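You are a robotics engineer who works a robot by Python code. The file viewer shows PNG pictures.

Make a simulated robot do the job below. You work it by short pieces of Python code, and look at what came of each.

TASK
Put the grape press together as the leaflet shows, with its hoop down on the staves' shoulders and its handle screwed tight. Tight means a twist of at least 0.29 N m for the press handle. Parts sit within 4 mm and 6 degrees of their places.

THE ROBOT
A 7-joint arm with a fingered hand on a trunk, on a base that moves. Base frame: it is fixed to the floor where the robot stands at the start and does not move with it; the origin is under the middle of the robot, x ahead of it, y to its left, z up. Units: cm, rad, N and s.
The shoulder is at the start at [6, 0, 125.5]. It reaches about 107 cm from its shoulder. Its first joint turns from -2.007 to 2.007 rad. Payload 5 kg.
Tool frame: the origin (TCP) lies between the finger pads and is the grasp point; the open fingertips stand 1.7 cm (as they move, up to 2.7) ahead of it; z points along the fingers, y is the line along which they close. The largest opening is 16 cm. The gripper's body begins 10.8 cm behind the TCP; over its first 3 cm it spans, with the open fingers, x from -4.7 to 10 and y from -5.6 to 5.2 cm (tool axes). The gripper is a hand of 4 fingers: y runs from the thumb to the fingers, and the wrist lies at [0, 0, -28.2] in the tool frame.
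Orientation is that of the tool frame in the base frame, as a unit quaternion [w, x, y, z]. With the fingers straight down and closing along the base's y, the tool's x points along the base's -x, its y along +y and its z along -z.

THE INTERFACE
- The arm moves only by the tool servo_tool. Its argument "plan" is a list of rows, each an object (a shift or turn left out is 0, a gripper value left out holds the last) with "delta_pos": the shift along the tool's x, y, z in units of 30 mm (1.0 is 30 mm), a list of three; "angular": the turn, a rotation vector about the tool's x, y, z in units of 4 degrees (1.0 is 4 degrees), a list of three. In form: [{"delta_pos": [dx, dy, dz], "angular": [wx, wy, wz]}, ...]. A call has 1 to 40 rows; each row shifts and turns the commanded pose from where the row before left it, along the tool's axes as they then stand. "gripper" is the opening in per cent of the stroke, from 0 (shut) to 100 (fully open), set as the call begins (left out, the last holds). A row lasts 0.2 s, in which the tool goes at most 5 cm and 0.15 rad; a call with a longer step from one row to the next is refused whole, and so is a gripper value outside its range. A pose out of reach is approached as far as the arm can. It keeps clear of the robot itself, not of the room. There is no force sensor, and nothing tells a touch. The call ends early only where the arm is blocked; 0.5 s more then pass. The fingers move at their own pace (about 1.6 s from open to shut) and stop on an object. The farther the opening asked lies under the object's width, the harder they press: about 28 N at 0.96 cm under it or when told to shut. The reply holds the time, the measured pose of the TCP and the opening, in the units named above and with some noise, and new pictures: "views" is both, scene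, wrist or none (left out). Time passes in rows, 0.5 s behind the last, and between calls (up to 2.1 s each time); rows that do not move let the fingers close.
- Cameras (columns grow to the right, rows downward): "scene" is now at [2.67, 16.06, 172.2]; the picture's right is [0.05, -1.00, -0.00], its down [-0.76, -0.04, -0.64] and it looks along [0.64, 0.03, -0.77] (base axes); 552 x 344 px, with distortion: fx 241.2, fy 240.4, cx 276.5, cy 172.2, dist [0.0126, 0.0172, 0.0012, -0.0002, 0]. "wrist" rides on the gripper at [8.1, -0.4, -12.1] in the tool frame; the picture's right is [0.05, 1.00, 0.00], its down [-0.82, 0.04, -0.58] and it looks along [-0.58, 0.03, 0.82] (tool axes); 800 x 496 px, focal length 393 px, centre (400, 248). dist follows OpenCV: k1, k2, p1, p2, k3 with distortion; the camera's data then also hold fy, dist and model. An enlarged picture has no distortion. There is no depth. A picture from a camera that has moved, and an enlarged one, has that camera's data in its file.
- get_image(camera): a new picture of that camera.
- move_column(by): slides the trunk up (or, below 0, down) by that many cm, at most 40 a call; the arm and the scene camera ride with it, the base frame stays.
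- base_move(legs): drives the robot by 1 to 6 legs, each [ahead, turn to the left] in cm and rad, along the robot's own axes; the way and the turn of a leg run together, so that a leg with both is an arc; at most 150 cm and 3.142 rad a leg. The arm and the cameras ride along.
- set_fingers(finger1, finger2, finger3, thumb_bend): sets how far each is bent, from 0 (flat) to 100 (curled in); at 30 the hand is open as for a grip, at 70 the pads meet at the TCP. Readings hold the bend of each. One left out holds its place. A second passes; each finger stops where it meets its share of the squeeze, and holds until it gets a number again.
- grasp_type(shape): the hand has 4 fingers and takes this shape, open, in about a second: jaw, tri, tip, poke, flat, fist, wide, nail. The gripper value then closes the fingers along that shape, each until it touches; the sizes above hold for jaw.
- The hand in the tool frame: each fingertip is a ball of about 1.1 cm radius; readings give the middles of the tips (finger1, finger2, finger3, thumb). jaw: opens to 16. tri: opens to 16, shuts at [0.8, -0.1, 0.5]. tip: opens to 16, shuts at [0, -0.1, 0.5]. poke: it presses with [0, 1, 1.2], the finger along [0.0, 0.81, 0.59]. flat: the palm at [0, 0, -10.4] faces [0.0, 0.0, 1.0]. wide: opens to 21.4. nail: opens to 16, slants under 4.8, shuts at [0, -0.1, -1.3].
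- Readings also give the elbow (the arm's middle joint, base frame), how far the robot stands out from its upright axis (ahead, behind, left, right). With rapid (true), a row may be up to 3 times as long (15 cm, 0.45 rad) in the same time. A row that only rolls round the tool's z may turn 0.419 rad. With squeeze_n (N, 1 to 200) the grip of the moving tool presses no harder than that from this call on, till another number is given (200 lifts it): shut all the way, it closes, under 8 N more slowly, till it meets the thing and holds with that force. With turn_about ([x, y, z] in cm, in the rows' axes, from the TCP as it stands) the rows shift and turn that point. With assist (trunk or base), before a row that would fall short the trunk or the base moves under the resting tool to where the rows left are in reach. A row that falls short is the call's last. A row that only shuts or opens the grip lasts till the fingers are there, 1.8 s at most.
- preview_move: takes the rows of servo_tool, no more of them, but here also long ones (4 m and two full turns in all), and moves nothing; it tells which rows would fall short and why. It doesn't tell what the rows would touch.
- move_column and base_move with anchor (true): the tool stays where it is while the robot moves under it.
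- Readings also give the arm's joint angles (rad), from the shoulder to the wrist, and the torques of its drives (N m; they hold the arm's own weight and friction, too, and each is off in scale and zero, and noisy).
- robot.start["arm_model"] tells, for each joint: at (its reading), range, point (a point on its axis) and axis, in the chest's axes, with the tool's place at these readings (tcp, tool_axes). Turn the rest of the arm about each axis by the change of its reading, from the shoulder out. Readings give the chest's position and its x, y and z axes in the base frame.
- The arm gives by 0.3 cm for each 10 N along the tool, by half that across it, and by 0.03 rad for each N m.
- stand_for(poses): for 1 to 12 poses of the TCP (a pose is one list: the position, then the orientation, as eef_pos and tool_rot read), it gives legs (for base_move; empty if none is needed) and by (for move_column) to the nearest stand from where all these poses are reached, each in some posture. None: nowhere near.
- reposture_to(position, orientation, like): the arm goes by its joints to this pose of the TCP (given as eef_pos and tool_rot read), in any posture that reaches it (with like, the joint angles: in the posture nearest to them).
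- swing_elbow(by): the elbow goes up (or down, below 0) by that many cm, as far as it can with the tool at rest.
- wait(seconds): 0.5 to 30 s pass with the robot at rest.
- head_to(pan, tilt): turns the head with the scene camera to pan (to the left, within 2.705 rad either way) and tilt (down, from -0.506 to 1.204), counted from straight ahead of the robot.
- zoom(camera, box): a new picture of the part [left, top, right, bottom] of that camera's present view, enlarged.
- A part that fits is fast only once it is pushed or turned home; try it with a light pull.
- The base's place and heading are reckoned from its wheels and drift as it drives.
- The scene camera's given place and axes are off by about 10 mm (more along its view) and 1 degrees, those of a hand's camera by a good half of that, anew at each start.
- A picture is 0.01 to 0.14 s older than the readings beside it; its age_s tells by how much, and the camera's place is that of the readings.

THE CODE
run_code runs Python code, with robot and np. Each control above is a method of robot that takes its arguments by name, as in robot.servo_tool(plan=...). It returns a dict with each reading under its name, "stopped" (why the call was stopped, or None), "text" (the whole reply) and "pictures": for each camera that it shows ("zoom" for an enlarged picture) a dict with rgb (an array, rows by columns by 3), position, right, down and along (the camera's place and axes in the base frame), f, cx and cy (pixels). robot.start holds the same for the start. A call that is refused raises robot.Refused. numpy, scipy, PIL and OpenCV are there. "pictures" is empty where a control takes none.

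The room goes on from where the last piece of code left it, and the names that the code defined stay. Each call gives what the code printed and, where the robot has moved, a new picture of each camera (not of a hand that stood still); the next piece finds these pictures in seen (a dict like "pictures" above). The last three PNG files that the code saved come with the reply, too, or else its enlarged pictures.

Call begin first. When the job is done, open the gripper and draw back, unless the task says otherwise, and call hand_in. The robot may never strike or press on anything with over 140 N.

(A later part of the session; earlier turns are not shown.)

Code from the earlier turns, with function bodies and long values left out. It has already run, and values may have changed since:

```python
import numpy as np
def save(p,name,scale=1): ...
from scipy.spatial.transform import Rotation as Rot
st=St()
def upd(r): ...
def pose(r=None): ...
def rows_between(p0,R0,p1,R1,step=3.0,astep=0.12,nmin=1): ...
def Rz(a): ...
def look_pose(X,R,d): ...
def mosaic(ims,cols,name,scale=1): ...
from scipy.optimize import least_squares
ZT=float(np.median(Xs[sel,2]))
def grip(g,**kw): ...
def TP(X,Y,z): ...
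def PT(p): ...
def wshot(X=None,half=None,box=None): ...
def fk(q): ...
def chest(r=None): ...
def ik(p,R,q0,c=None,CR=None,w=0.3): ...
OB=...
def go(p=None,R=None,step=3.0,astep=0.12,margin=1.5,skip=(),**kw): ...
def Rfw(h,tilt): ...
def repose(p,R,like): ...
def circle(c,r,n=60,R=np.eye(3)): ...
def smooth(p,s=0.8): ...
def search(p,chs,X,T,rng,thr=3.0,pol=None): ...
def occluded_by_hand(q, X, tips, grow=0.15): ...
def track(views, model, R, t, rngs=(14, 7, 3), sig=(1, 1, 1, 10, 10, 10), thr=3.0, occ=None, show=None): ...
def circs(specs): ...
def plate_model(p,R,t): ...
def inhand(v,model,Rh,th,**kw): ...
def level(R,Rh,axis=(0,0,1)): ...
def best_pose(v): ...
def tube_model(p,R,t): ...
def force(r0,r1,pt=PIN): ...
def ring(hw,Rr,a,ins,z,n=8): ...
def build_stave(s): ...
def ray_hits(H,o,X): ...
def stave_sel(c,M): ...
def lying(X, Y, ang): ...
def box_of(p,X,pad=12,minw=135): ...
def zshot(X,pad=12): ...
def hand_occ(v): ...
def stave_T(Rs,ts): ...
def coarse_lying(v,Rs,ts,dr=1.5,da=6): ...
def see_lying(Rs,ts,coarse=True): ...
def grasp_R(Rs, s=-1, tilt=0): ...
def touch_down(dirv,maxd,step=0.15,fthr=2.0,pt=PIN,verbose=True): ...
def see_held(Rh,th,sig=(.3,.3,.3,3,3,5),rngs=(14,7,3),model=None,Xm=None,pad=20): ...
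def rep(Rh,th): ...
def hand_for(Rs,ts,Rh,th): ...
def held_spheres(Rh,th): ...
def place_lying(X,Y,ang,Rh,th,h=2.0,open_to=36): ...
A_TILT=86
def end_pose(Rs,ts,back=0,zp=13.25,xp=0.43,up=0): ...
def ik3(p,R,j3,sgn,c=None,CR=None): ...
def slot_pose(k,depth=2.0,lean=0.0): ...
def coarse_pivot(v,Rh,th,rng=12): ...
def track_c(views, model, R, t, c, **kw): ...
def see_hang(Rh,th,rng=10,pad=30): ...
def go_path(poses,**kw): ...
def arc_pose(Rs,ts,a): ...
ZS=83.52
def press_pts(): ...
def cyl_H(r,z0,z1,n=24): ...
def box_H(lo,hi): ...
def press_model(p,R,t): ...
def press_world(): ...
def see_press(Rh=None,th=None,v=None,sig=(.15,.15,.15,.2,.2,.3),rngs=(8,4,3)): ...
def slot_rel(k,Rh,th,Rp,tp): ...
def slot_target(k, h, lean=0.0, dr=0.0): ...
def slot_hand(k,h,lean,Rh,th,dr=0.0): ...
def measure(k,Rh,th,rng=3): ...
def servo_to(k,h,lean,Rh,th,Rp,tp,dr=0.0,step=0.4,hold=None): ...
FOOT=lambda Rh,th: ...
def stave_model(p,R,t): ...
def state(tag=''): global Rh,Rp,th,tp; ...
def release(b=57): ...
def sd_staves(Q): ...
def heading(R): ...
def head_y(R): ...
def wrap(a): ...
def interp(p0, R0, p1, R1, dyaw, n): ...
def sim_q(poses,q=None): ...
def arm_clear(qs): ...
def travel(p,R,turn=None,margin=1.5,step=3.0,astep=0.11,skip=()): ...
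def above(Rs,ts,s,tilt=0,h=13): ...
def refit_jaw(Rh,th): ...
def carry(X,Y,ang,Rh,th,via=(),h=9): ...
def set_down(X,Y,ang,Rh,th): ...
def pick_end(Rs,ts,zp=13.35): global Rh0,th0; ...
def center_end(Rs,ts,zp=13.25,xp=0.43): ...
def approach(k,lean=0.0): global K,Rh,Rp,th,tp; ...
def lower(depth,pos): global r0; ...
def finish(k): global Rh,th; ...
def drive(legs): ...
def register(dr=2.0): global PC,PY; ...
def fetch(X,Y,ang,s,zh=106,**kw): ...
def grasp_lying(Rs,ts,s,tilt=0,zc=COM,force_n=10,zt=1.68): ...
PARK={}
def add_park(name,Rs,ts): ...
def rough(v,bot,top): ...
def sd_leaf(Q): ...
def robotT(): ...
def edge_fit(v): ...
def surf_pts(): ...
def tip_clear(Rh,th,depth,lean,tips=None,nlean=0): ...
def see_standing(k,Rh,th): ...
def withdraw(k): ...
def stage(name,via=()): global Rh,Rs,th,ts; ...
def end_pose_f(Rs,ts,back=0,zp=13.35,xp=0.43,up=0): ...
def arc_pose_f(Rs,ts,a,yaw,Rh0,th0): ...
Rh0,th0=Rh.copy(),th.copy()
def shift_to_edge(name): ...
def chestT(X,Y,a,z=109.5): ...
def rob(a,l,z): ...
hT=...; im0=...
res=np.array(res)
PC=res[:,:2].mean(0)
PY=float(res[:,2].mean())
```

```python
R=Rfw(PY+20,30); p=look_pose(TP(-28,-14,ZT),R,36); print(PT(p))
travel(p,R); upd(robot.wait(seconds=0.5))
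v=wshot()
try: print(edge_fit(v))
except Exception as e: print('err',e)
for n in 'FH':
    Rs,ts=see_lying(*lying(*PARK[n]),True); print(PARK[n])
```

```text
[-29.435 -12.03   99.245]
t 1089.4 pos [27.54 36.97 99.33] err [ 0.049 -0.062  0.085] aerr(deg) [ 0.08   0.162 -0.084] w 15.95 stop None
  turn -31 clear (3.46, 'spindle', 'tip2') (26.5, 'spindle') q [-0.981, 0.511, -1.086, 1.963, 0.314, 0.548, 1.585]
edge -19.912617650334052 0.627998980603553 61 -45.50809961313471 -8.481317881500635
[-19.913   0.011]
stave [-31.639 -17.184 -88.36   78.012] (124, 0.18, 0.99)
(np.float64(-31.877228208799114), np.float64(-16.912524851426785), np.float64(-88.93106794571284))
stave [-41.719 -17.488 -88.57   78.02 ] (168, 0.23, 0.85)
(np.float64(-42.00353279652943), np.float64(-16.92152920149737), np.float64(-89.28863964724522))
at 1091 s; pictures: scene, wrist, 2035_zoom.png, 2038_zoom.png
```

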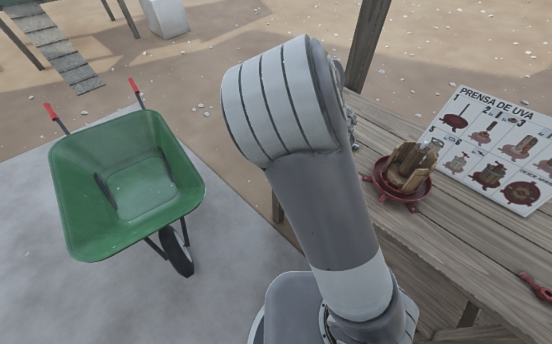

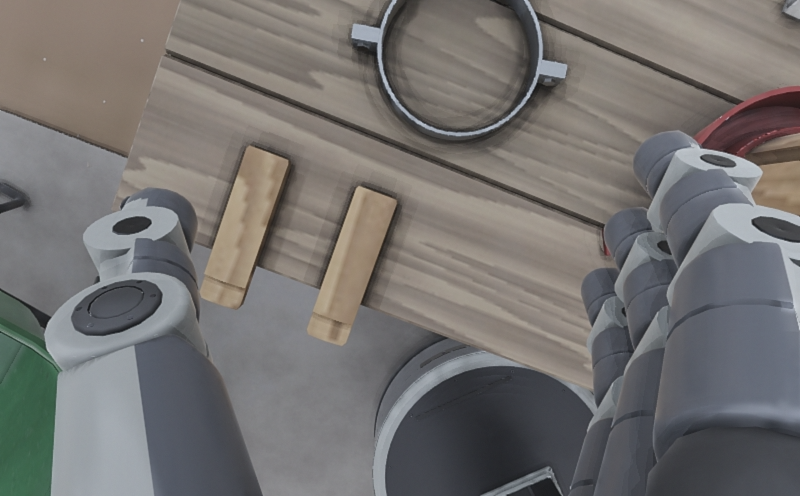

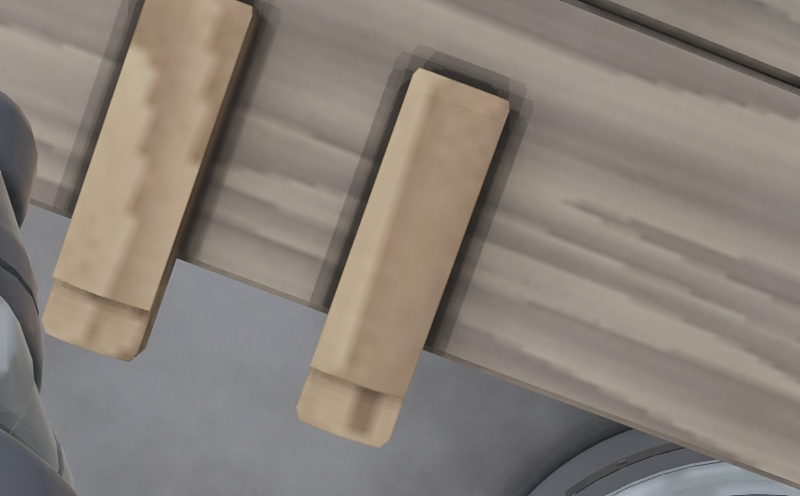

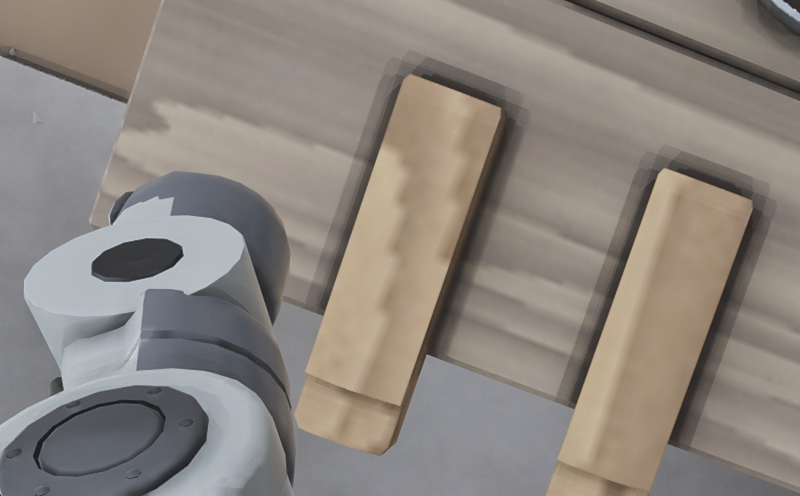

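```python
PY+=0.62
for n in 'FH':
    Rs,ts=see_lying(*lying(*PARK[n]),False)
print(robot.start['arm_model'])
```

```text
stave [-31.825 -16.843 -88.993  78.027] (124, 0.19, 0.99)
stave [-41.902 -17.032 -89.188  78.029] (158, 0.21, 0.89)
{'at': [0.97791, 0.57962, 0.207, 2.05198, -0.38188, 0.61558, -2.33857], 'range': [[-1.95477, 1.95477], [-0.31416, 2.70526], [-2.56563, 2.56563], [0.03491, 2.56563], [-2.86234, 2.86234], [-2.86234, 2.86234], [-3.00197, 3.00197]], 'point': [[6.0, 0.01, -9.99], [6.0, 0.01, 0.01], [9.55, -5.26, 9.72], [20.31, -19.79, 30.26], [27.76, -26.07, 21.36], [38.85, -33.82, -1.69], [38.85, -33.82, -8.69]], 'axis': [[0.0, -0.0001, -1.0], [0.8294, 0.5587, 0.0], [0.3059, -0.4542, 0.8367], [0.7156, 0.6894, 0.1125], [0.4151, -0.2901, -0.8623], [0.6014, 0.623, -0.5002], [0.0001, -0.0001, -1.0]], 'slides': [False, False, False, False, False, False, False], 'tcp': [38.85, -33.83, -29.86], 'tool_axes': [[-1.0, -0.0001, -0.0001], [-0.0001, 1.0, -0.0001], [0.0001, -0.0001, -1.0]]}
at 1092 s; pictures: scene, wrist, 2042_zoom.png, 2045_zoom.png
```

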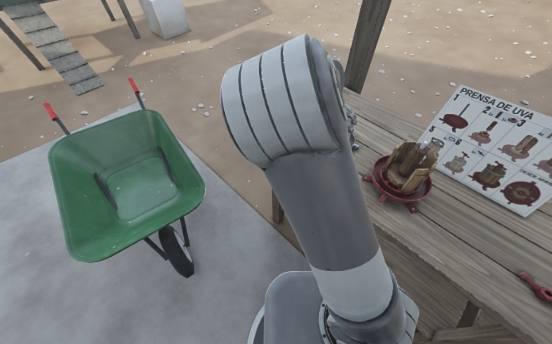

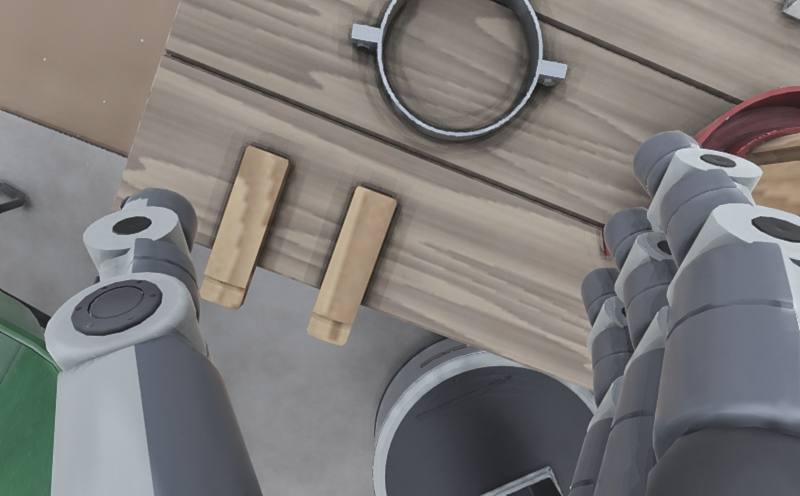

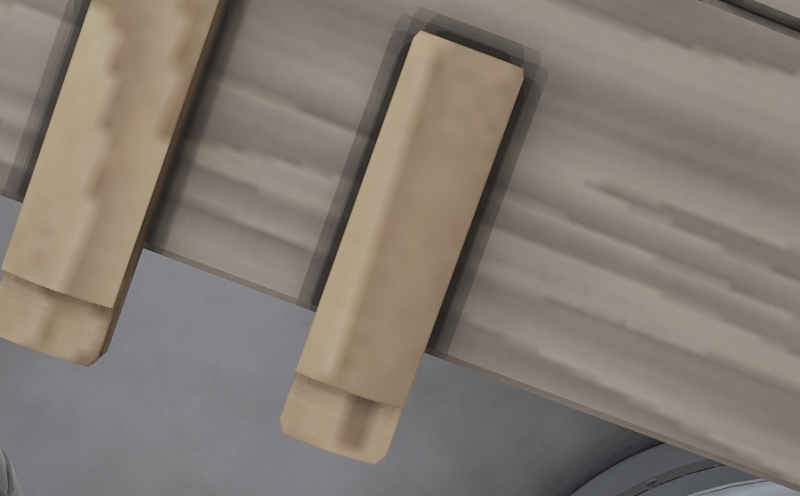

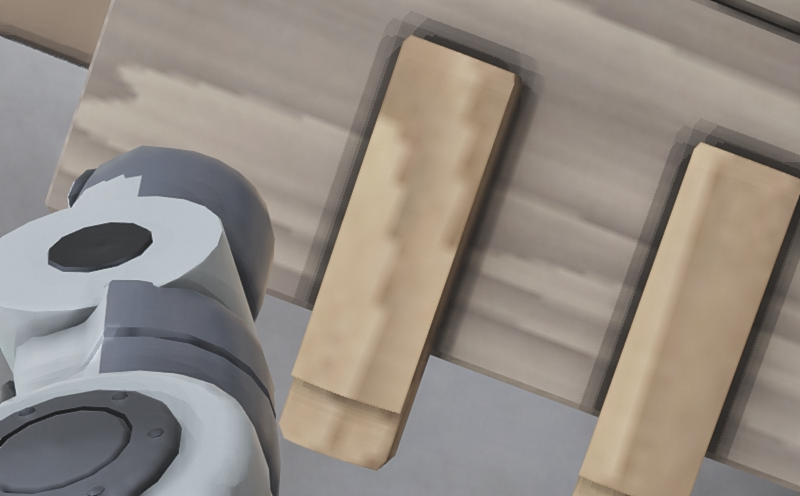

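```python
def seg(a,b,dy=None,n=None):
    d=wrap(head_y(b[1])-head_y(a[1])) if dy is None else dy
    tot=abs(np.radians(d))+Rot.from_matrix(a[1].T@Rz(-d)@b[1]).magnitude()
    n=int(np.ceil(max(np.linalg.norm(b[0]-a[0])/2.5,tot/0.08,1))); return interp(a[0],a[1],b[0],b[1],d,n)
for n,k in (('F',5),('H',6)):
    X=PARK[n][0]; Rs,ts=lying(*PARK[n])
    W=[(st.p,st.R),(TP(X,-24,98),Rfw(PY,10)),(TP(X,-31,96),Rfw(PY,55)),end_pose(Rs,ts,6,up=3),end_pose(Rs,ts,0,13.35)]
    q=np.array(st.last['joint angles'])
    for a,b in zip(W[:-1],W[1:]):
        qs=sim_q(seg(a,b),q); q=qs[-1]; print(n,q,arm_clear(qs[::3]))
    qs=sim_q([arc_pose(Rs,ts,a) for a in np.arange(3,91,3)],q); print(qs[::5],arm_clear(qs[::3])); q=qs[-1]
    a=arc_pose(Rs,ts,90); b=slot_hand(k,20.5,0,Rh0,th0,2.5); a2=(np.r_[a[0][:2],b[0][2]],a[1])
    qs=sim_q(seg(a,a2),q); q=qs[-1]; print(q)
    qs=sim_q(seg(a2,b),q); q=qs[-1]; print(q, wrap(head_y(b[1])-head_y(a[1])))
    qs=sim_q(seg(b,slot_hand(k,-1.3,5,Rh0,th0,0)),q); print(qs[-1])
```

```text
F [-1.1    0.599 -1.125  1.83   0.19   1.125  1.861] (34.9, 'staves')
F [-1.81   1.079 -1.369  2.151  0.016  0.611  2.767] (37.9, 'pkF')
F [-1.943  1.967 -1.167  1.945  0.183  0.739  3.189] (27.3, 'pkF')
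F [-1.82   2.051 -1.161  1.885  0.244  0.637  3.237] (25.2, 'pkF')
[[-1.791  1.968 -1.162  1.927  0.265  0.571  3.197]
 [-1.642  1.567 -1.161  2.066  0.286  0.335  3.001]
 [-1.447  1.154 -1.134  2.103  0.206  0.266  2.77 ]
 [-1.192  0.822 -1.031  2.032  0.125  0.393  2.476]
 [-0.884  0.682 -0.881  1.862  0.169  0.682  2.087]
 [-0.606  0.735 -0.789  1.606  0.218  1.091  1.729]] (21.1, 'pkF')
[-0.274  0.731 -0.749  0.811 -0.298  2.26   1.281]
[-0.103  0.253 -0.62   1.467 -0.445  1.714 -1.031] 133.9310679457128
[-0.12   0.421 -0.606  1.853 -0.157  1.01  -0.775]
H [-1.004  0.805 -1.065  1.504  0.237  1.326  1.872] (35.4, 'staves')
H [-1.637  1.158 -1.304  1.819 -0.01   0.803  2.721] (37.9, 'pkH')
H [-1.718  1.936 -1.285  1.617 -0.004  0.91   3.186] (27.3, 'pkH')
H [-1.601  2.005 -1.29   1.557  0.03   0.827  3.246] (25.2, 'pkH')
[[-1.594  1.936 -1.277  1.599  0.061  0.772  3.203]
 [-1.517  1.603 -1.221  1.736  0.147  0.582  2.985]
 [-1.366  1.263 -1.146  1.772  0.174  0.534  2.716]
 [-1.152  1.006 -1.04   1.704  0.199  0.652  2.395]
 [-0.898  0.905 -0.936  1.535  0.25   0.927  2.054]
 [-0.631  0.954 -0.861  1.261  0.266  1.326  1.761]] (21.1, 'pkH')
[-0.146  1.012 -0.656  0.254 -0.396  2.601  1.284]
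[ 0.303  0.076 -0.235  1.641 -0.479  1.611 -1.802] 179.2886396472452
[ 0.308  0.234 -0.232  2.045 -0.192  0.823 -1.545]
at 1092 s; pictures: none, as the robot has not moved
```

```python
print(A_TILT)
def prev(W):
    rows=[]
    for a,b in zip(W[:-1],W[1:]): rows+=rows_between(a[0],a[1],b[0],b[1],30,0.6)
    return robot.preview_move(plan=rows)['text'].split('\n')[0], len(rows)
for n,k in (('F',5),('H',6)):
    X=PARK[n][0]; Rs,ts=lying(*PARK[n])
    W=[(st.p,st.R),(TP(X,-24,98),Rfw(PY,10)),(TP(X,-31,96),Rfw(PY,55)),end_pose(Rs,ts,6,up=3),end_pose(Rs,ts,0,13.35)]+[arc_pose(Rs,ts,a) for a in np.arange(10,91,10)]
    print(n,prev(W))
    p,R=end_pose(Rs,ts,0,13.35); c,CR=chest(); pt=CR.T@(p-c);Rt=CR.T@R
    q=np.array([-1.82,2.05,-1.16,1.885,0.244,0.637,3.237])
    for j3 in np.arange(-1.0,-1.9,-0.1):
        def f(q):
            a,b,_,_=fk(q); return np.r_[a-pt,30*Rot.from_matrix(b@Rt.T).as_rotvec(),30*(q[2]-j3)]
        s=least_squares(f,q); q=s.x; print('  ',q,np.linalg.norm(s.fun).round(2),PT(fk(q)[2][3]@CR.T+c))
```

```text
86
F ("would fall short: row 4, 5, 6 (row 4: the arm would meet the robot's body; short by 8.1 cm and 0.314 rad; another posture of the arm reaches the last pose; with assist the robot looks for a place from which the rows are in reach)", 14)
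   [-1.672  1.79  -1.     1.885 -0.462  0.619  3.813] 0.0 [-14.087 -82.15   98.915]
   [-1.764  1.944 -1.1    1.885 -0.024  0.601  3.468] 0.0 [-10.586 -82.737  93.625]
   [-1.854  2.123 -1.2    1.885  0.396  0.679  3.1  ] 0.0 [ -6.659 -81.781  87.89 ]
   [-1.937  2.324 -1.3    1.885  0.703  0.847  2.802] 0.0 [ -2.593 -78.931  82.182]
   [-2.01   2.536 -1.4    1.885  0.895  1.07   2.592] 0.0 [  1.125 -74.233  77.224]
   [-2.06   2.736 -1.5    1.885  1.004  1.302  2.448] 0.0 [  3.925 -68.561  73.754]
   [-2.07   2.889 -1.6    1.885  1.057  1.49   2.357] 0.0 [  5.528 -63.615  71.98 ]
   [-2.035  2.981 -1.7    1.885  1.079  1.606  2.306] 0.0 [  6.241 -60.474  71.307]
   [-1.97   3.03  -1.8    1.885  1.089  1.67   2.28 ] 0.0 [  6.546 -58.733  71.068]
H ("would fall short: row 4, 5, 6 (row 4: the arm would meet the robot's body; short by 3.6 cm and 0.14 rad; another posture of the arm reaches the last pose; with assist the robot looks for a place from which the rows are in reach)", 14)
   [-1.462  1.708 -1.     1.557 -0.679  0.867  3.716] 0.0 [-19.678 -76.556 102.002]
   [-1.517  1.804 -1.1    1.557 -0.44   0.824  3.574] 0.0 [-17.983 -77.61   98.742]
   [-1.565  1.907 -1.2    1.557 -0.189  0.811  3.406] 0.0 [-16.148 -78.087  95.293]
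   [-1.605  2.016 -1.3    1.557  0.054  0.83   3.228] 0.0 [-14.245 -77.93   91.797]
   [-1.633  2.127 -1.4    1.557  0.269  0.88   3.059] 0.0 [-12.366 -77.145  88.426]
   [-1.649  2.235 -1.5    1.557  0.448  0.952  2.912] 0.0 [-10.609 -75.819  85.345]
   [-1.652  2.337 -1.6    1.557  0.588  1.037  2.792] 0.0 [ -9.051 -74.106  82.679]
   [-1.641  2.429 -1.7    1.557  0.695  1.125  2.697] 0.0 [ -7.732 -72.184  80.481]
   [-1.618  2.509 -1.8    1.557  0.776  1.21   2.622] 0.0 [ -6.658 -70.218  78.742]
at 1092 s; pictures: scene, wrist
```

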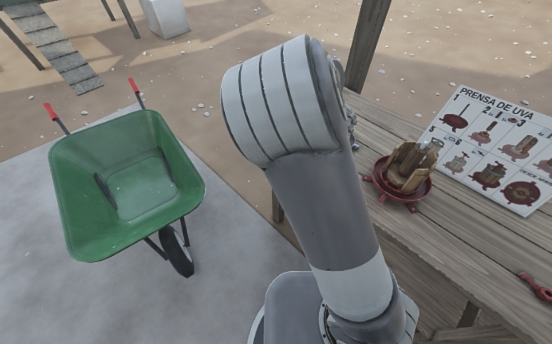

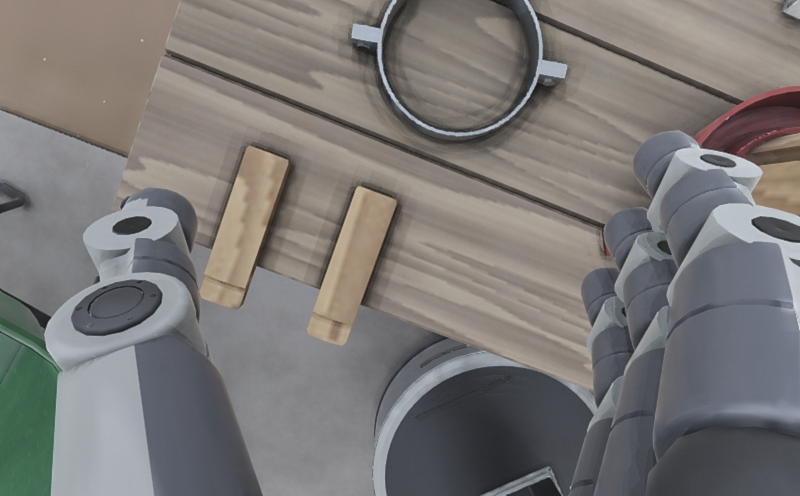

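```python
c0,CR0=chest(); x,y,h=st.last['robot x, y, heading']; print(c0,x,y,h)
def manifold(p,R,c,CR,q,j3s):
    pt=CR.T@(p-c);Rt=CR.T@R
    for j3 in j3s:
        def f(q):
            a,b,_,_=fk(q); return np.r_[a-pt,30*Rot.from_matrix(b@Rt.T).as_rotvec(),30*(q[2]-j3)]
        s=least_squares(f,q); q=s.x; print('  ',q,np.linalg.norm(s.fun).round(2),PT(fk(q)[2][3]@CR.T+c))
for dh,dz in ((30,-18),(30,-26)):
    c=c0+[0,0,dz]; CR=Rz(dh)@CR0
    for n in 'FH':
        Rs,ts=lying(*PARK[n]); p,R=end_pose(Rs,ts,0,13.35); print(dh,dz,n)
        manifold(p,R,c,CR,np.array([-1.3,1.7,-1.4,1.885,0.244,0.637,3.0]),[-1.3,-1.5,-1.7,-1.9,-2.1])
```

```text
[ 27.3  -29.28 109.4 ] 26.82 -29.37 1.587
30 -18 F
   [-1.199  1.604 -1.3    2.163 -0.312  0.38   3.485] 0.0 [-15.425 -86.917  89.05 ]
   [-1.271  2.013 -1.5    2.164  0.792  0.569  2.443] 0.0 [-11.384 -85.44   74.617]
   [-1.258  2.38  -1.7    2.164  1.084  0.96   2.085] 0.0 [ -7.485 -78.626  63.761]
   [-1.166  2.617 -1.9    2.164  1.152  1.246  1.949] 0.0 [ -5.087 -71.834  58.57 ]
   [-1.028  2.751 -2.1    2.164  1.171  1.426  1.881] 0.0 [ -3.799 -67.09   56.406]
30 -18 H
   [-1.05   1.557 -1.3    1.838 -0.422  0.616  3.394] 0.0 [-19.471 -82.795  90.884]
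   [-1.096  1.825 -1.5    1.838  0.235  0.638  2.863] 0.0 [-17.494 -83.087  81.39 ]
   [-1.088  2.086 -1.7    1.838  0.672  0.822  2.46 ] 0.0 [-15.335 -80.327  72.774]
   [-1.027  2.299 -1.9    1.838  0.885  1.042  2.24 ] 0.0 [-13.499 -75.941  66.609]
   [-0.926  2.453 -2.1    1.838  0.99   1.233  2.114] 0.0 [-12.153 -71.465  62.809]
30 -26 F
   [-1.162  1.215 -1.3    2.203 -1.069  0.548  3.868] 0.0 [-15.225 -84.385  95.887]
   [-1.227  1.589 -1.5    2.203  0.051  0.361  2.984] 0.0 [-14.73  -87.604  82.405]
   [-1.215  1.986 -1.7    2.204  0.906  0.641  2.128] 0.0 [-13.281 -84.817  68.275]
   [-1.132  2.29  -1.9    2.204  1.1    0.984  1.865] 0.0 [-11.647 -78.521  58.882]
   [-1.002  2.485 -2.1    2.204  1.153  1.236  1.749] 0.0 [-10.388 -72.534  53.997]
30 -26 H
   [-1.042  1.308 -1.3    1.875 -0.754  0.672  3.477] 0.0 [-18.909 -81.807  92.442]
   [-1.088  1.571 -1.5    1.875 -0.106  0.588  3.004] 0.0 [-18.606 -83.811  83.106]
   [-1.08   1.845 -1.7    1.875  0.482  0.701  2.49 ] 0.0 [-17.899 -82.636  73.412]
   [-1.02   2.083 -1.9    1.875  0.794  0.916  2.18 ] 0.0 [-16.994 -78.937  65.556]
   [-0.92   2.263 -2.1    1.875  0.944  1.129  2.01 ] 0.0 [-16.128 -74.332  60.24 ]
at 1092 s; pictures: none, as the robot has not moved
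```

```python
go(st.p+[0,0,14],Rfw(PY+40,20))
r=drive([[0,np.radians(30)]]); print(robotT())
im_s=r['pictures']['scene']['rgb']
from PIL import Image
Image.fromarray(im_s).resize((1104,688)).save('sc.png')
res=[]
for i,(hT,tl) in enumerate([(140,30),(100,30)]):
    R=Rfw(PY-90+hT,tl); p=look_pose(np.r_[PC,ZS],R,43); print(PT(p))
    travel(p,R); py=PY
    register(3 if i==0 else 0.4); res.append(np.r_[PC,PY]); PY=py
res=np.array(res); print(res)
PC=res[:,:2].mean(0)
R=Rfw(PY+20,30); p=look_pose(TP(-28,-14,ZT),R,40)
travel(TP(-20,-10,110),R); travel(p,R); upd(robot.wait(seconds=0.5))
print(edge_fit(wshot()))
for n in 'FH':
    Rs,ts=see_lying(*lying(*PARK[n]),True); print(PARK[n])
Image.fromarray(im_s).resize((1104,688)).save('sc.png')
```

```text
t 1093.5 pos [ 27.58  36.86 113.43] err [ 0.089 -0.172  0.185] aerr(deg) [-0.044 -0.229  0.115] w 15.95 stop None
robot T [ 16.542 -59.9  ] heading 121.23786944968221 stop None tool [-47.311 -41.039 113.22 ]
(array([ 16.542, -59.9  ]), np.float64(165.17914985154835))
[ -2.855   1.242 111.79 ]
t 1100.2 pos [ 55.71  27.7  111.97] err [-0.001 -0.125  0.18 ] aerr(deg) [ 0.038  0.057 -0.001] w 15.95 stop None
  turn -20 clear (6.98, 'spindle', 'tip2') (29.2, 'spindle') q [-1.121, -0.318, -2.218, 1.716, -0.133, 0.976, 0.508]
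register shift [-0.294  0.172  0.012] yaw -1.6637741872147203 (190, 0.19, 0.98) [0.014 0.011 0.037 0.08  0.08  0.447]
[ -1.389   2.786 111.79 ]
t 1102.7 pos [ 57.66  27.89 111.97] err [ 0.116 -0.201  0.18 ] aerr(deg) [-0.066  0.035 -0.118] w 15.95 stop None
  turn -40 clear (9.62, 'spindle', 'tip2') (29.2, 'spindle') q [-1.335, -0.209, -2.342, 1.794, -0.511, 0.806, 1.623]
register shift [-0.068 -0.089  0.062] yaw 0.6018484765959045 (200, 0.17, 1.0) [0.014 0.011 0.032 0.08  0.08  0.468]
[[56.61  25.121 44.395]
 [56.542 25.032 46.661]]
t 1105.3 pos [ 35.36  31.64 110.08] err [ 0.124 -0.115  0.08 ] aerr(deg) [-0.445 -0.117 -0.202] w 15.95 stop None
  turn 10 clear (6.13, 'spindle', 'tip2') (29.5, 'spindle') q [-1.471, -0.117, -2.075, 1.955, -0.642, 0.787, 1.981]
Traceback (most recent call last):
  File "code115", line 14, in <module>
    travel(TP(-20,-10,110),R); travel(p,R); upd(robot.wait(seconds=0.5))
                               ~~~~~~^^^^^
  File "code63", line 39, in travel
    r=go_path(ps); print('  turn %.0f'%dy,'clear',c,ac,'q',r['joint angles']); return r
  File "code56", line 28, in go_path
    if not ok: raise RuntimeError('preview: '+t)
               ^^^^^^^^^^^^^^^^^^^^^^^^^^^^^^^^^
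RuntimeError: preview: would fall short: row 4 (row 4: joint 1, 2 at its end (1 is at the shoulder); short by 1.1 cm and 0.0 rad; another posture of the arm reaches the last pose; with assist the robot looks for a place from which the rows are in reach)
at 1105 s; pictures: scene, wrist, sc.png
```

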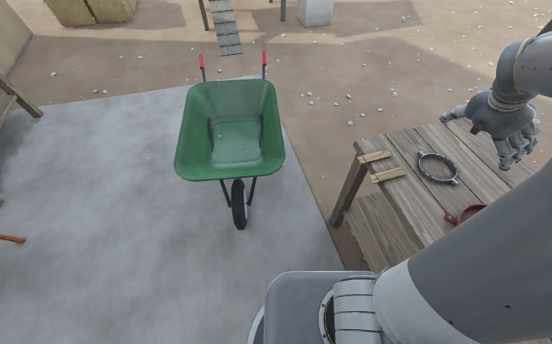

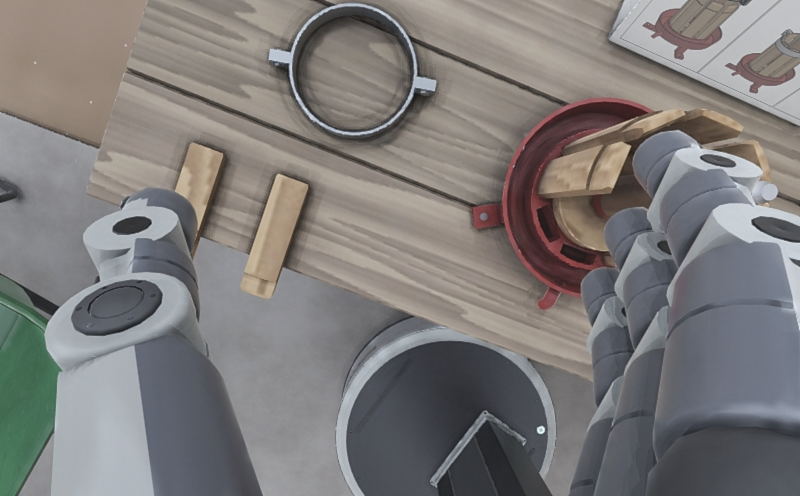

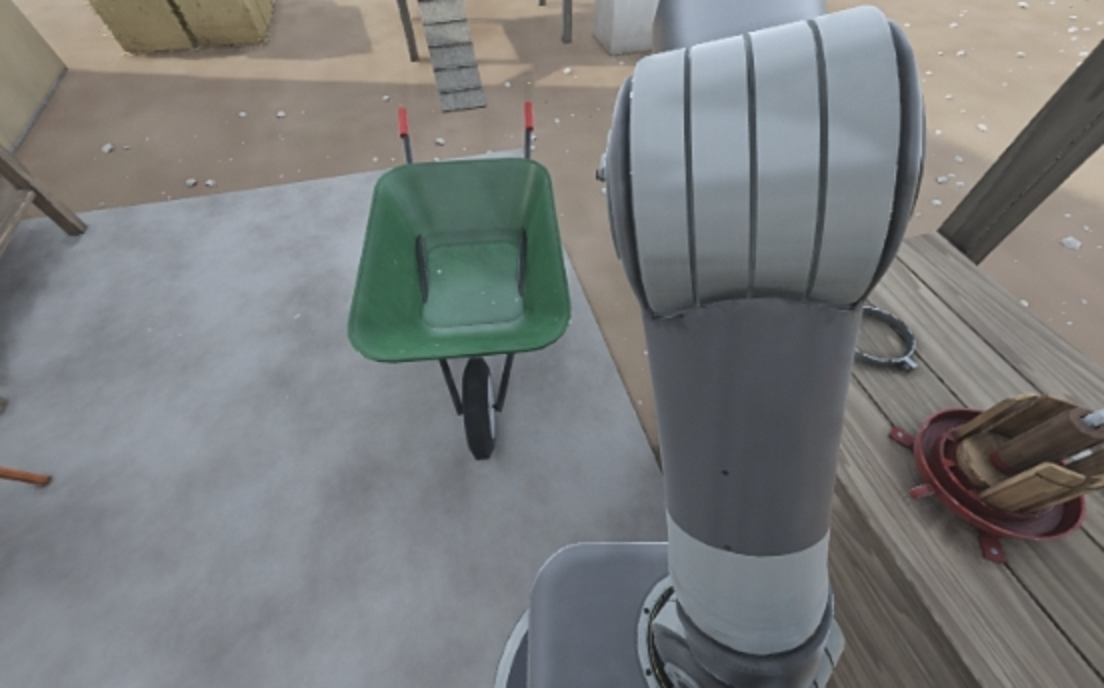

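```python
R=Rfw(PY+20,20)
go(TP(-27,-22,116),R); print(st.last['joint angles'])
p=TP(-32,-24,113)
q,e=ik(p,R,[-0.6,0.6,-1.0,1.8,0,1,1.7]); print(q,e)
r=repose(p,R,q)
```

```text
t 1107.0 pos [ 21.7   27.87 116.04] err [-0.169 -0.101  0.04 ] aerr(deg) [-0.01   0.08   0.011] w 15.95 stop None
[-1.655, -0.04, -2.028, 1.792, -0.602, 1.236, 1.911]
[-0.771  0.261 -1.244  1.769 -0.228  1.153  1.755] 0.004251894469957707
t 1110.0 pos [ 16.93  29.91 112.98] err [ 0.049 -0.091 -0.02 ] aerr(deg) [ 0.241 -0.026 -0.183] w 15.95 stop None
[-0.778, 0.267, -1.258, 1.77, -0.218, 1.15, 1.751] [27.32, -29.3, 109.37]
at 1110 s; pictures: scene, wrist
```

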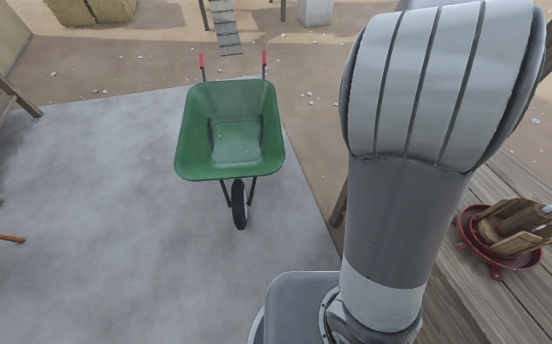

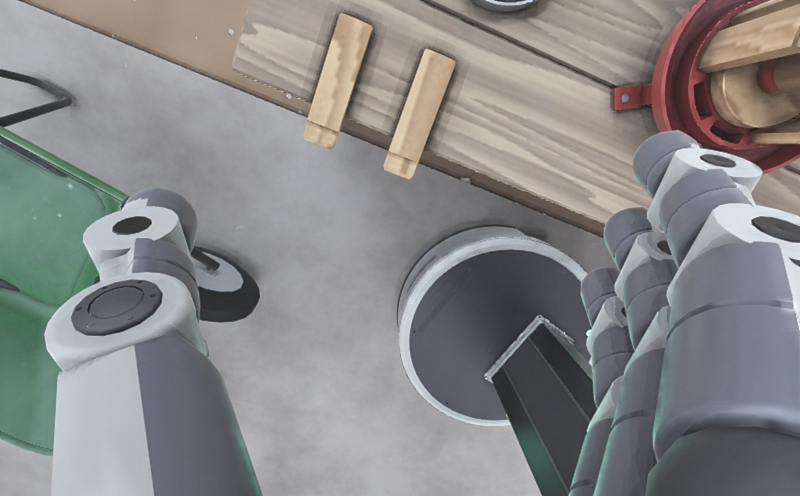

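```python
upd(robot.wait(seconds=0.5)); e=edge_fit(wshot())
for n in 'FH':
    Rs,ts=see_lying(*lying(*PARK[n]),True); print(PARK[n])
upd(robot.grasp_type(shape='tip')); grip(38); st.zmin=-1
STG=(PARK['F'][0],-16.9,-90)
travel(TP(STG[0],-30,108),Rfw(PY,55))
r=upd(robot.move_column(by=-14)); st.p,st.R=pose(r)[0],st.R; print(r['joint angles'],r['chest position'],PT(st.p),r['stands out'])
Rs,ts=lying(*PARK['F'])
W=[(st.p,st.R),end_pose(Rs,ts,6,up=3),end_pose(Rs,ts,0,13.35)]+[arc_pose(Rs,ts,a) for a in np.arange(10,91,10)]
print(prev(W))
```

```text
edge -20.053868846257185 0.316270809976619 77 -50.00027088431024 -4.493885060160553
stave [-31.728 -17.034 -88.647  78.01 ] (132, 0.14, 1.0)
(np.float64(-31.877228208799114), np.float64(-16.912524851426785), np.float64(-88.93106794571284))
stave [-41.817 -17.283 -88.837  77.986] (132, 0.39, 0.75)
(np.float64(-42.00353279652943), np.float64(-16.92152920149737), np.float64(-89.28863964724522))
t 1117.6 pos [ 12.78  25.63 108.01] err [-0.025  0.035  0.01 ] aerr(deg) [ 0.085  0.29  -0.014] w 6.07 stop None
  turn -20 clear (27.62, 'pkF', 'tip1') (46.8, 'pkF') q [-1.325, 0.841, -1.574, 2.107, -0.264, 0.726, 2.686]
[-1.325, 0.857, -1.581, 2.105, -0.234, 0.726, 2.658] [27.3, -29.36, 95.56] [-31.875 -29.88   93.96 ] [62.4, 30.2, 36.3, 34.5]
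("would fall short: row 2 (row 2: the arm would meet the robot's body; short by 3.9 cm and 0.0 rad; another posture of the arm reaches the last pose; with assist the robot looks for a place from which the rows are in reach)", 11)
at 1120 s; pictures: scene, wrist, 2075_zoom.png, 2078_zoom.png
```

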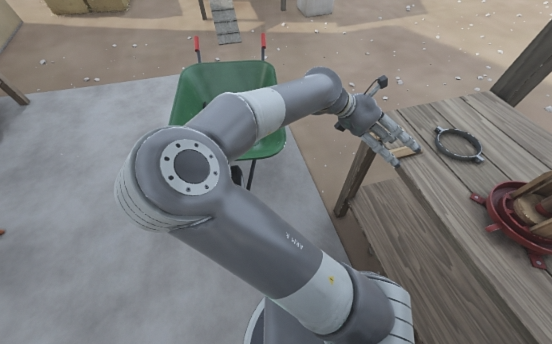

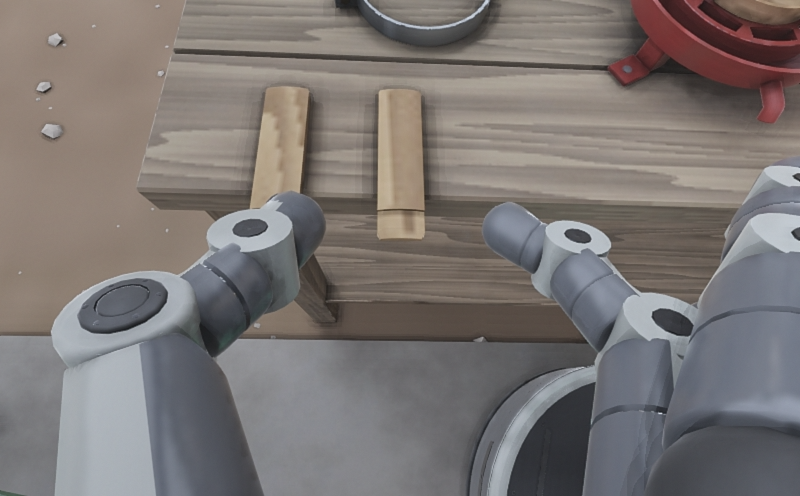

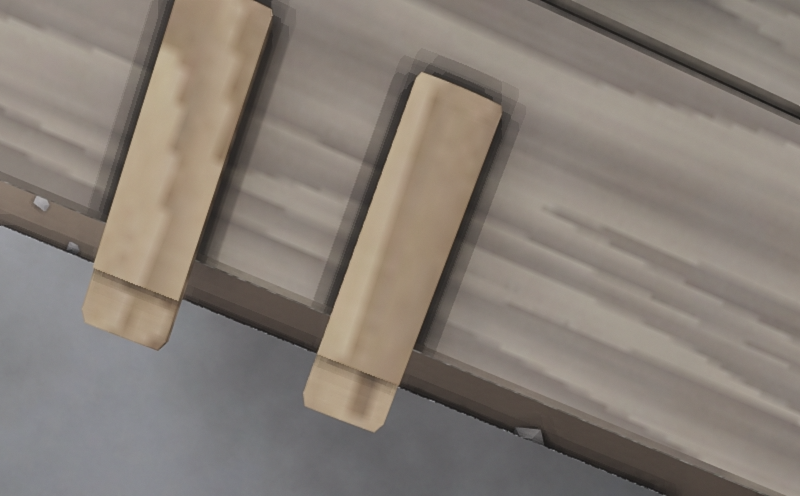

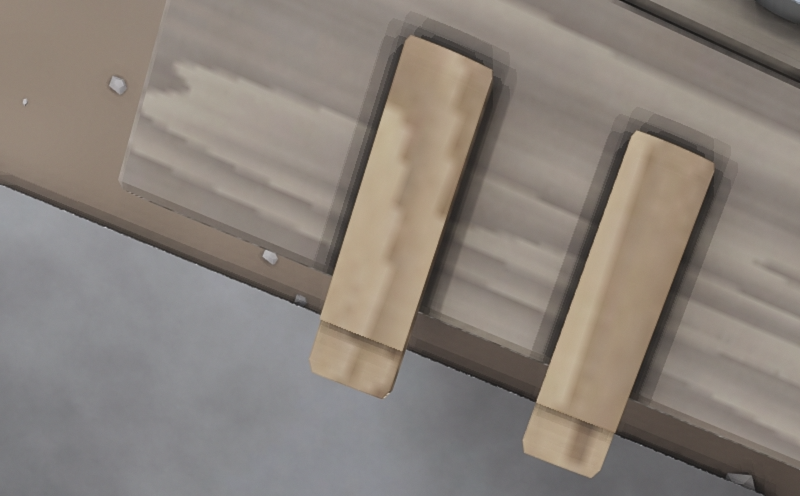

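```python
PY+=0.3
r=upd(robot.move_column(by=-13,anchor=True)); st.p,st.R=pose(r)[0],st.R; print(r['stopped'],r['joint angles'],r['chest position'],PT(st.p),r['stands out'],PT(r['elbow']))
Rs,ts=lying(*PARK['F'])
W=[(st.p,st.R),end_pose(Rs,ts,6,up=3),end_pose(Rs,ts,0,13.35)]+[arc_pose(Rs,ts,a) for a in np.arange(10,91,10)]
print(prev(W))
```

```text
None [-1.426, 0.735, -1.794, 1.922, -0.398, 1.002, 2.445] [27.24, -29.44, 82.51] [-32.131 -29.739  94.26 ] [62.4, 30.2, 34.5, 34.5] [ -3.008 -79.708 111.92 ]
('every row is in reach', 11)
at 1122 s; pictures: scene, wrist
```

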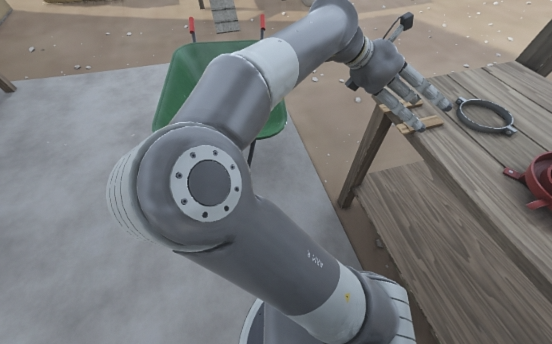

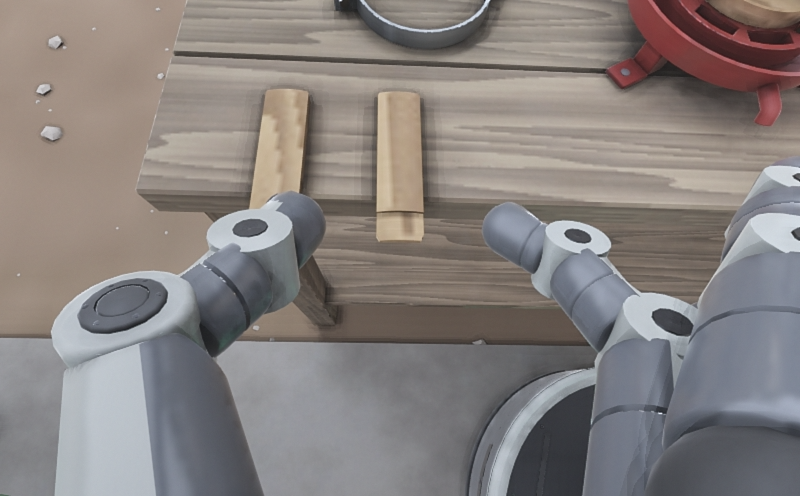

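```python
OB.pop('pkF')
go(*end_pose(Rs,ts,6,up=3),quiet=True); print('  q',st.last['joint angles'])
Rs,ts=see_lying(Rs,ts,True); assert st.fitq[0]>90 and st.fitq[2]>0.75
go(*end_pose(Rs,ts,3),quiet=True)
Rs,ts=see_lying(Rs,ts,False); assert st.fitq[0]>90 and st.fitq[2]>0.75
Rh,th=center_end(Rs,ts,13.35); Rh0,th0=Rh.copy(),th.copy()
print(st.last['joint angles'])
Rs,ts=st.R@Rh,st.p+st.R@th
print(prev([(st.p,st.R)]+[arc_pose(Rs,ts,a) for a in np.arange(5,91,5)]))
```

```text
q [-1.384, 1.482, -1.552, 2.224, -0.178, 0.52, 3.028]
stave [-31.855 -16.89  -88.958  78.034] (126, 0.12, 0.91)
stave [-31.932 -16.929 -88.808  78.037] (123, 0.12, 0.92)
stave [-31.953 -16.875 -88.894  78.028] (119, 0.09, 0.98)
  pinch in stave [ 0.184 -0.006 13.365] (127, 0.15, 0.89)
  pinch in stave [ 0.379  0.006 13.374] (125, 0.17, 0.9)
[-1.234, 1.553, -1.562, 2.206, 0.068, 0.367, 2.896]
('every row is in reach', 18)
at 1130 s; pictures: scene, wrist, 2103_zoom.png, 2109_zoom.png, 2114_zoom.png
```

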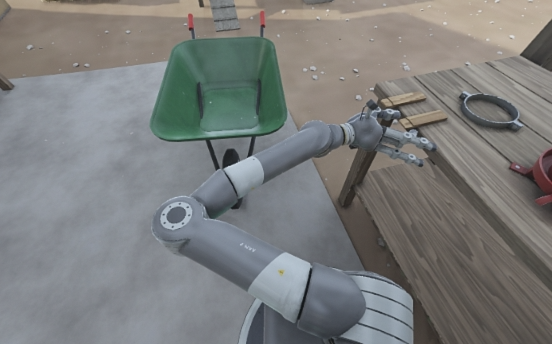

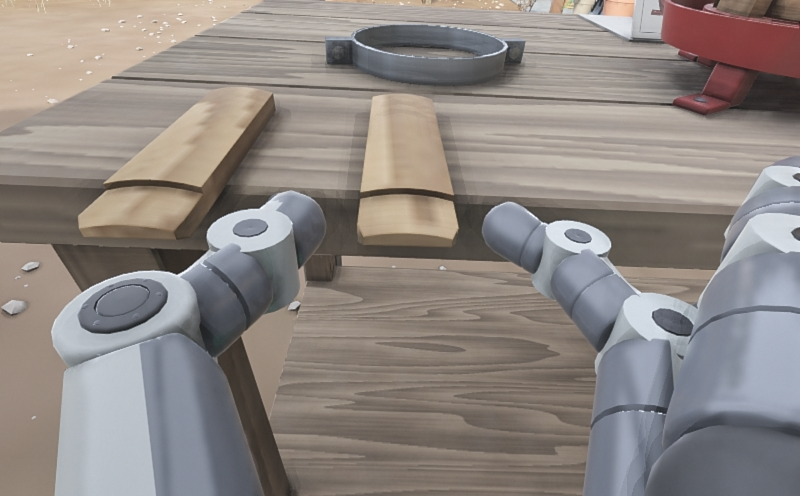

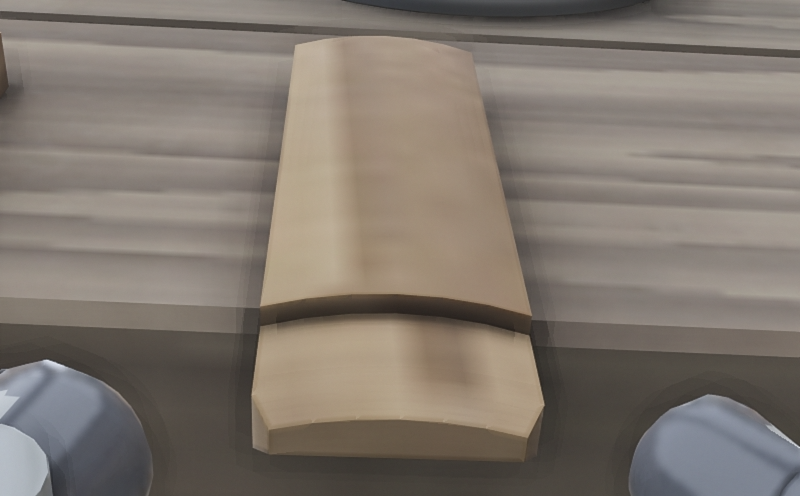

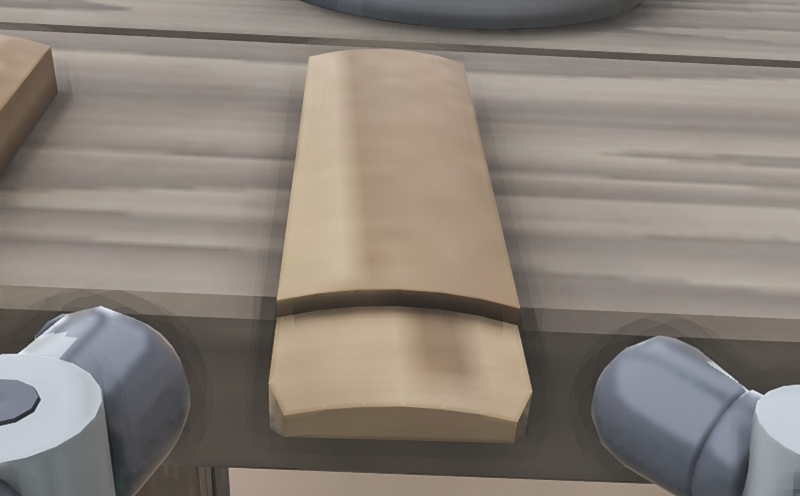

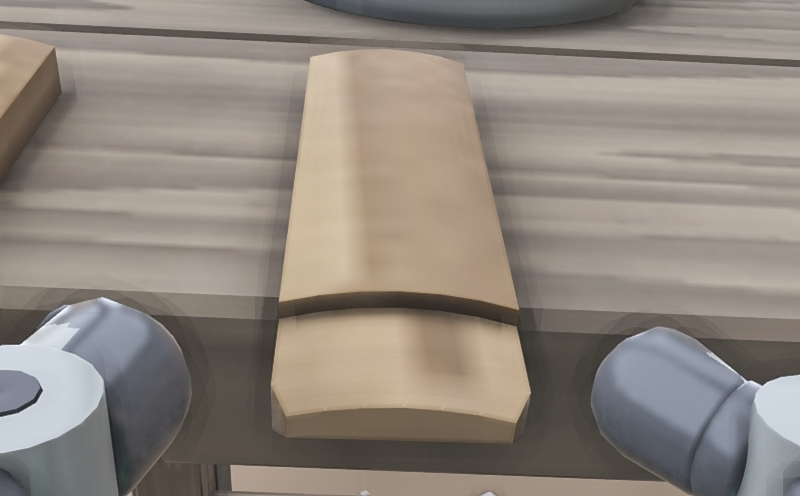

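```python
def raise_stave():
    global Rh,th
    grip(0,squeeze_n=20); upd(robot.wait(seconds=1.5)); print('  w',st.last['width'],st.last['fingertips']); assert st.last['width']>3.2
    upd(robot.set_fingers(finger1=2,finger3=2))
    Rs,ts=st.R@Rh,st.p+st.R@th
    go_path([arc_pose(Rs,ts,a) for a in np.arange(3,46,3)]); upd(robot.wait(seconds=0.5))
    Rh,th=see_hang(Rh0,th0,5); rep(Rh,th); assert st.fitq[0]>70 and st.fitq[2]>0.7
    go_path([arc_pose(Rs,ts,a) for a in np.arange(48,90,3)])
    go(st.p+[0,0,3],arc_pose(Rs,ts,90)[1],step=1.0,quiet=True); upd(robot.wait(seconds=0.5))
    Rh,th=see_hang(Rh,th,4); rep(Rh,th); st.held=held_spheres(Rh,th); print(st.last['joint angles'])
raise_stave()
```

```text
w 3.32 [[3.03, 9.58, 0.43], [0.02, 2.67, 0.59], [-3.04, 9.68, 0.38], [-0.02, -2.75, 0.31]]
t 1137.8 pos [20.22 33.01 87.81] err [ 0.038 -0.137 -0.224] aerr(deg) [ 0.018 -0.068  0.003] w 14.03 stop None
held: origin [-32.262  -9.746  77.994] n [-0.012  0.691  0.723] u [ 0.031 -0.722  0.691] pinch in stave [ 0.374  0.044 13.266] (109, 0.1, 0.89) w 14.03
t 1141.6 pos [26.27 39.68 91.73] err [-0.064 -0.166 -0.152] aerr(deg) [ 0.178 -0.063 -0.089] w 14.03 stop None
held: origin [-32.227 -10.552  80.965] n [-0.01   1.     0.012] u [ 0.018 -0.012  1.   ] pinch in stave [ 0.376  0.035 13.249] (104, 0.21, 0.95) w 14.03
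[0.346, 0.819, -0.88, 0.546, -0.389, 2.608, 1.016]
at 1143 s; pictures: scene, wrist, 2125_zoom.png, 2133_zoom.png
```

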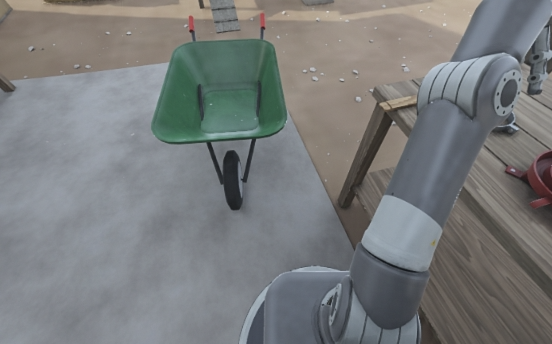

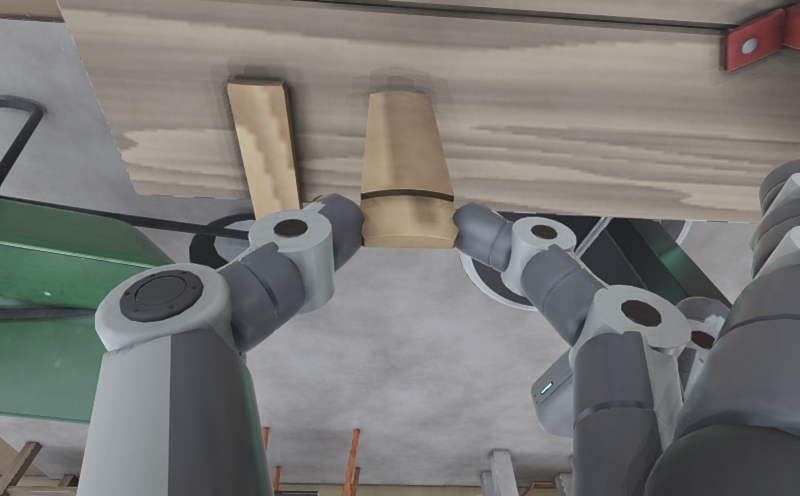

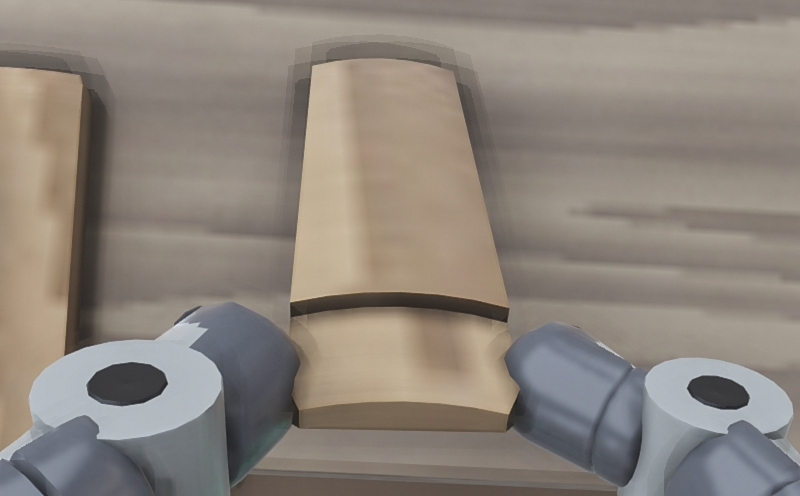

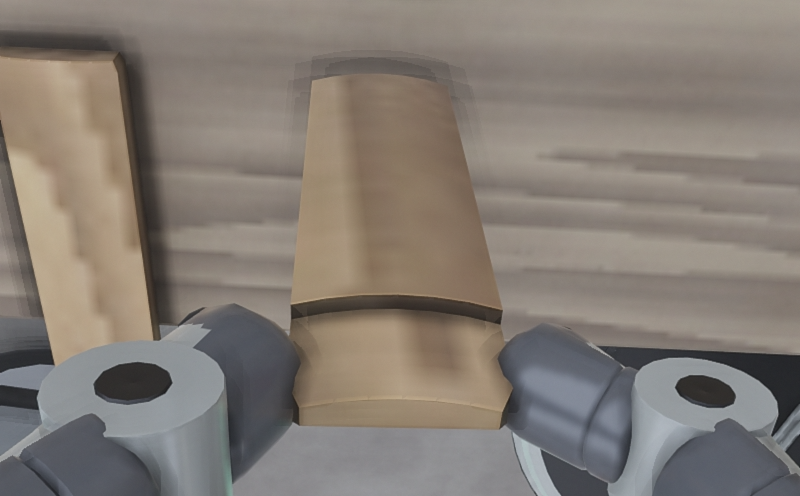

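```python
def column(by,anchor=False):
    p0=st.p.copy(); z0=st.last['chest position'][2]
    r=upd(robot.move_column(by=float(by),anchor=anchor)); p,R=pose(r)
    st.p=p if not anchor or np.linalg.norm(p-p0)>0.25 else p0
    print('column',r['stopped'],r['joint angles'],r['chest position'],PT(p)); return r
column(5); column(31,True)
r=upd(robot.swing_elbow(by=20)); print(r['joint angles'])
pos,rv=approach(5,5.0); print(st.last['joint angles'])
save(mosaic(st.two),'two.png') if False else None
```

```text
column None [0.34, 0.817, -0.887, 0.555, -0.384, 2.604, 1.016] [27.37, -29.28, 86.67] [-32.116 -10.338  99.56 ]
column None [0.056, 0.965, -0.956, 1.335, 0.356, 1.552, 1.342] [27.26, -29.38, 117.88] [-32.123 -10.331  99.55 ]
[0.588, 0.749, -0.01, 1.333, -0.309, 1.309, 1.868]
t 1159.5 pos [ 48.35  24.71 117.95] err [ 0.178 -0.124  0.162] aerr(deg) [ 0.132  0.194 -0.323] w 14.03 stop None
  turn 134 clear (7.6, 'spindle', 'held') (38.5, 'spindle') q [1.138, 0.286, 0.209, 1.595, -0.546, 1.447, -0.794]
  foot rel slot [0.371 0.053 1.189] ang [ 0.246  4.64  -0.4  ] (109, 0.24, 0.94) (183, 0.23, 0.98)
  foot rel slot [-0.016 -0.04   0.207] ang [-0.058  5.074  0.016] (109, 0.25, 0.97) (181, 0.25, 0.98)
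[1.1, 0.503, 0.192, 1.857, -0.59, 0.855, -0.382]
at 1165 s; pictures: scene, wrist, 2155_zoom.png, 2160_zoom.png, 2162_zoom.png
```

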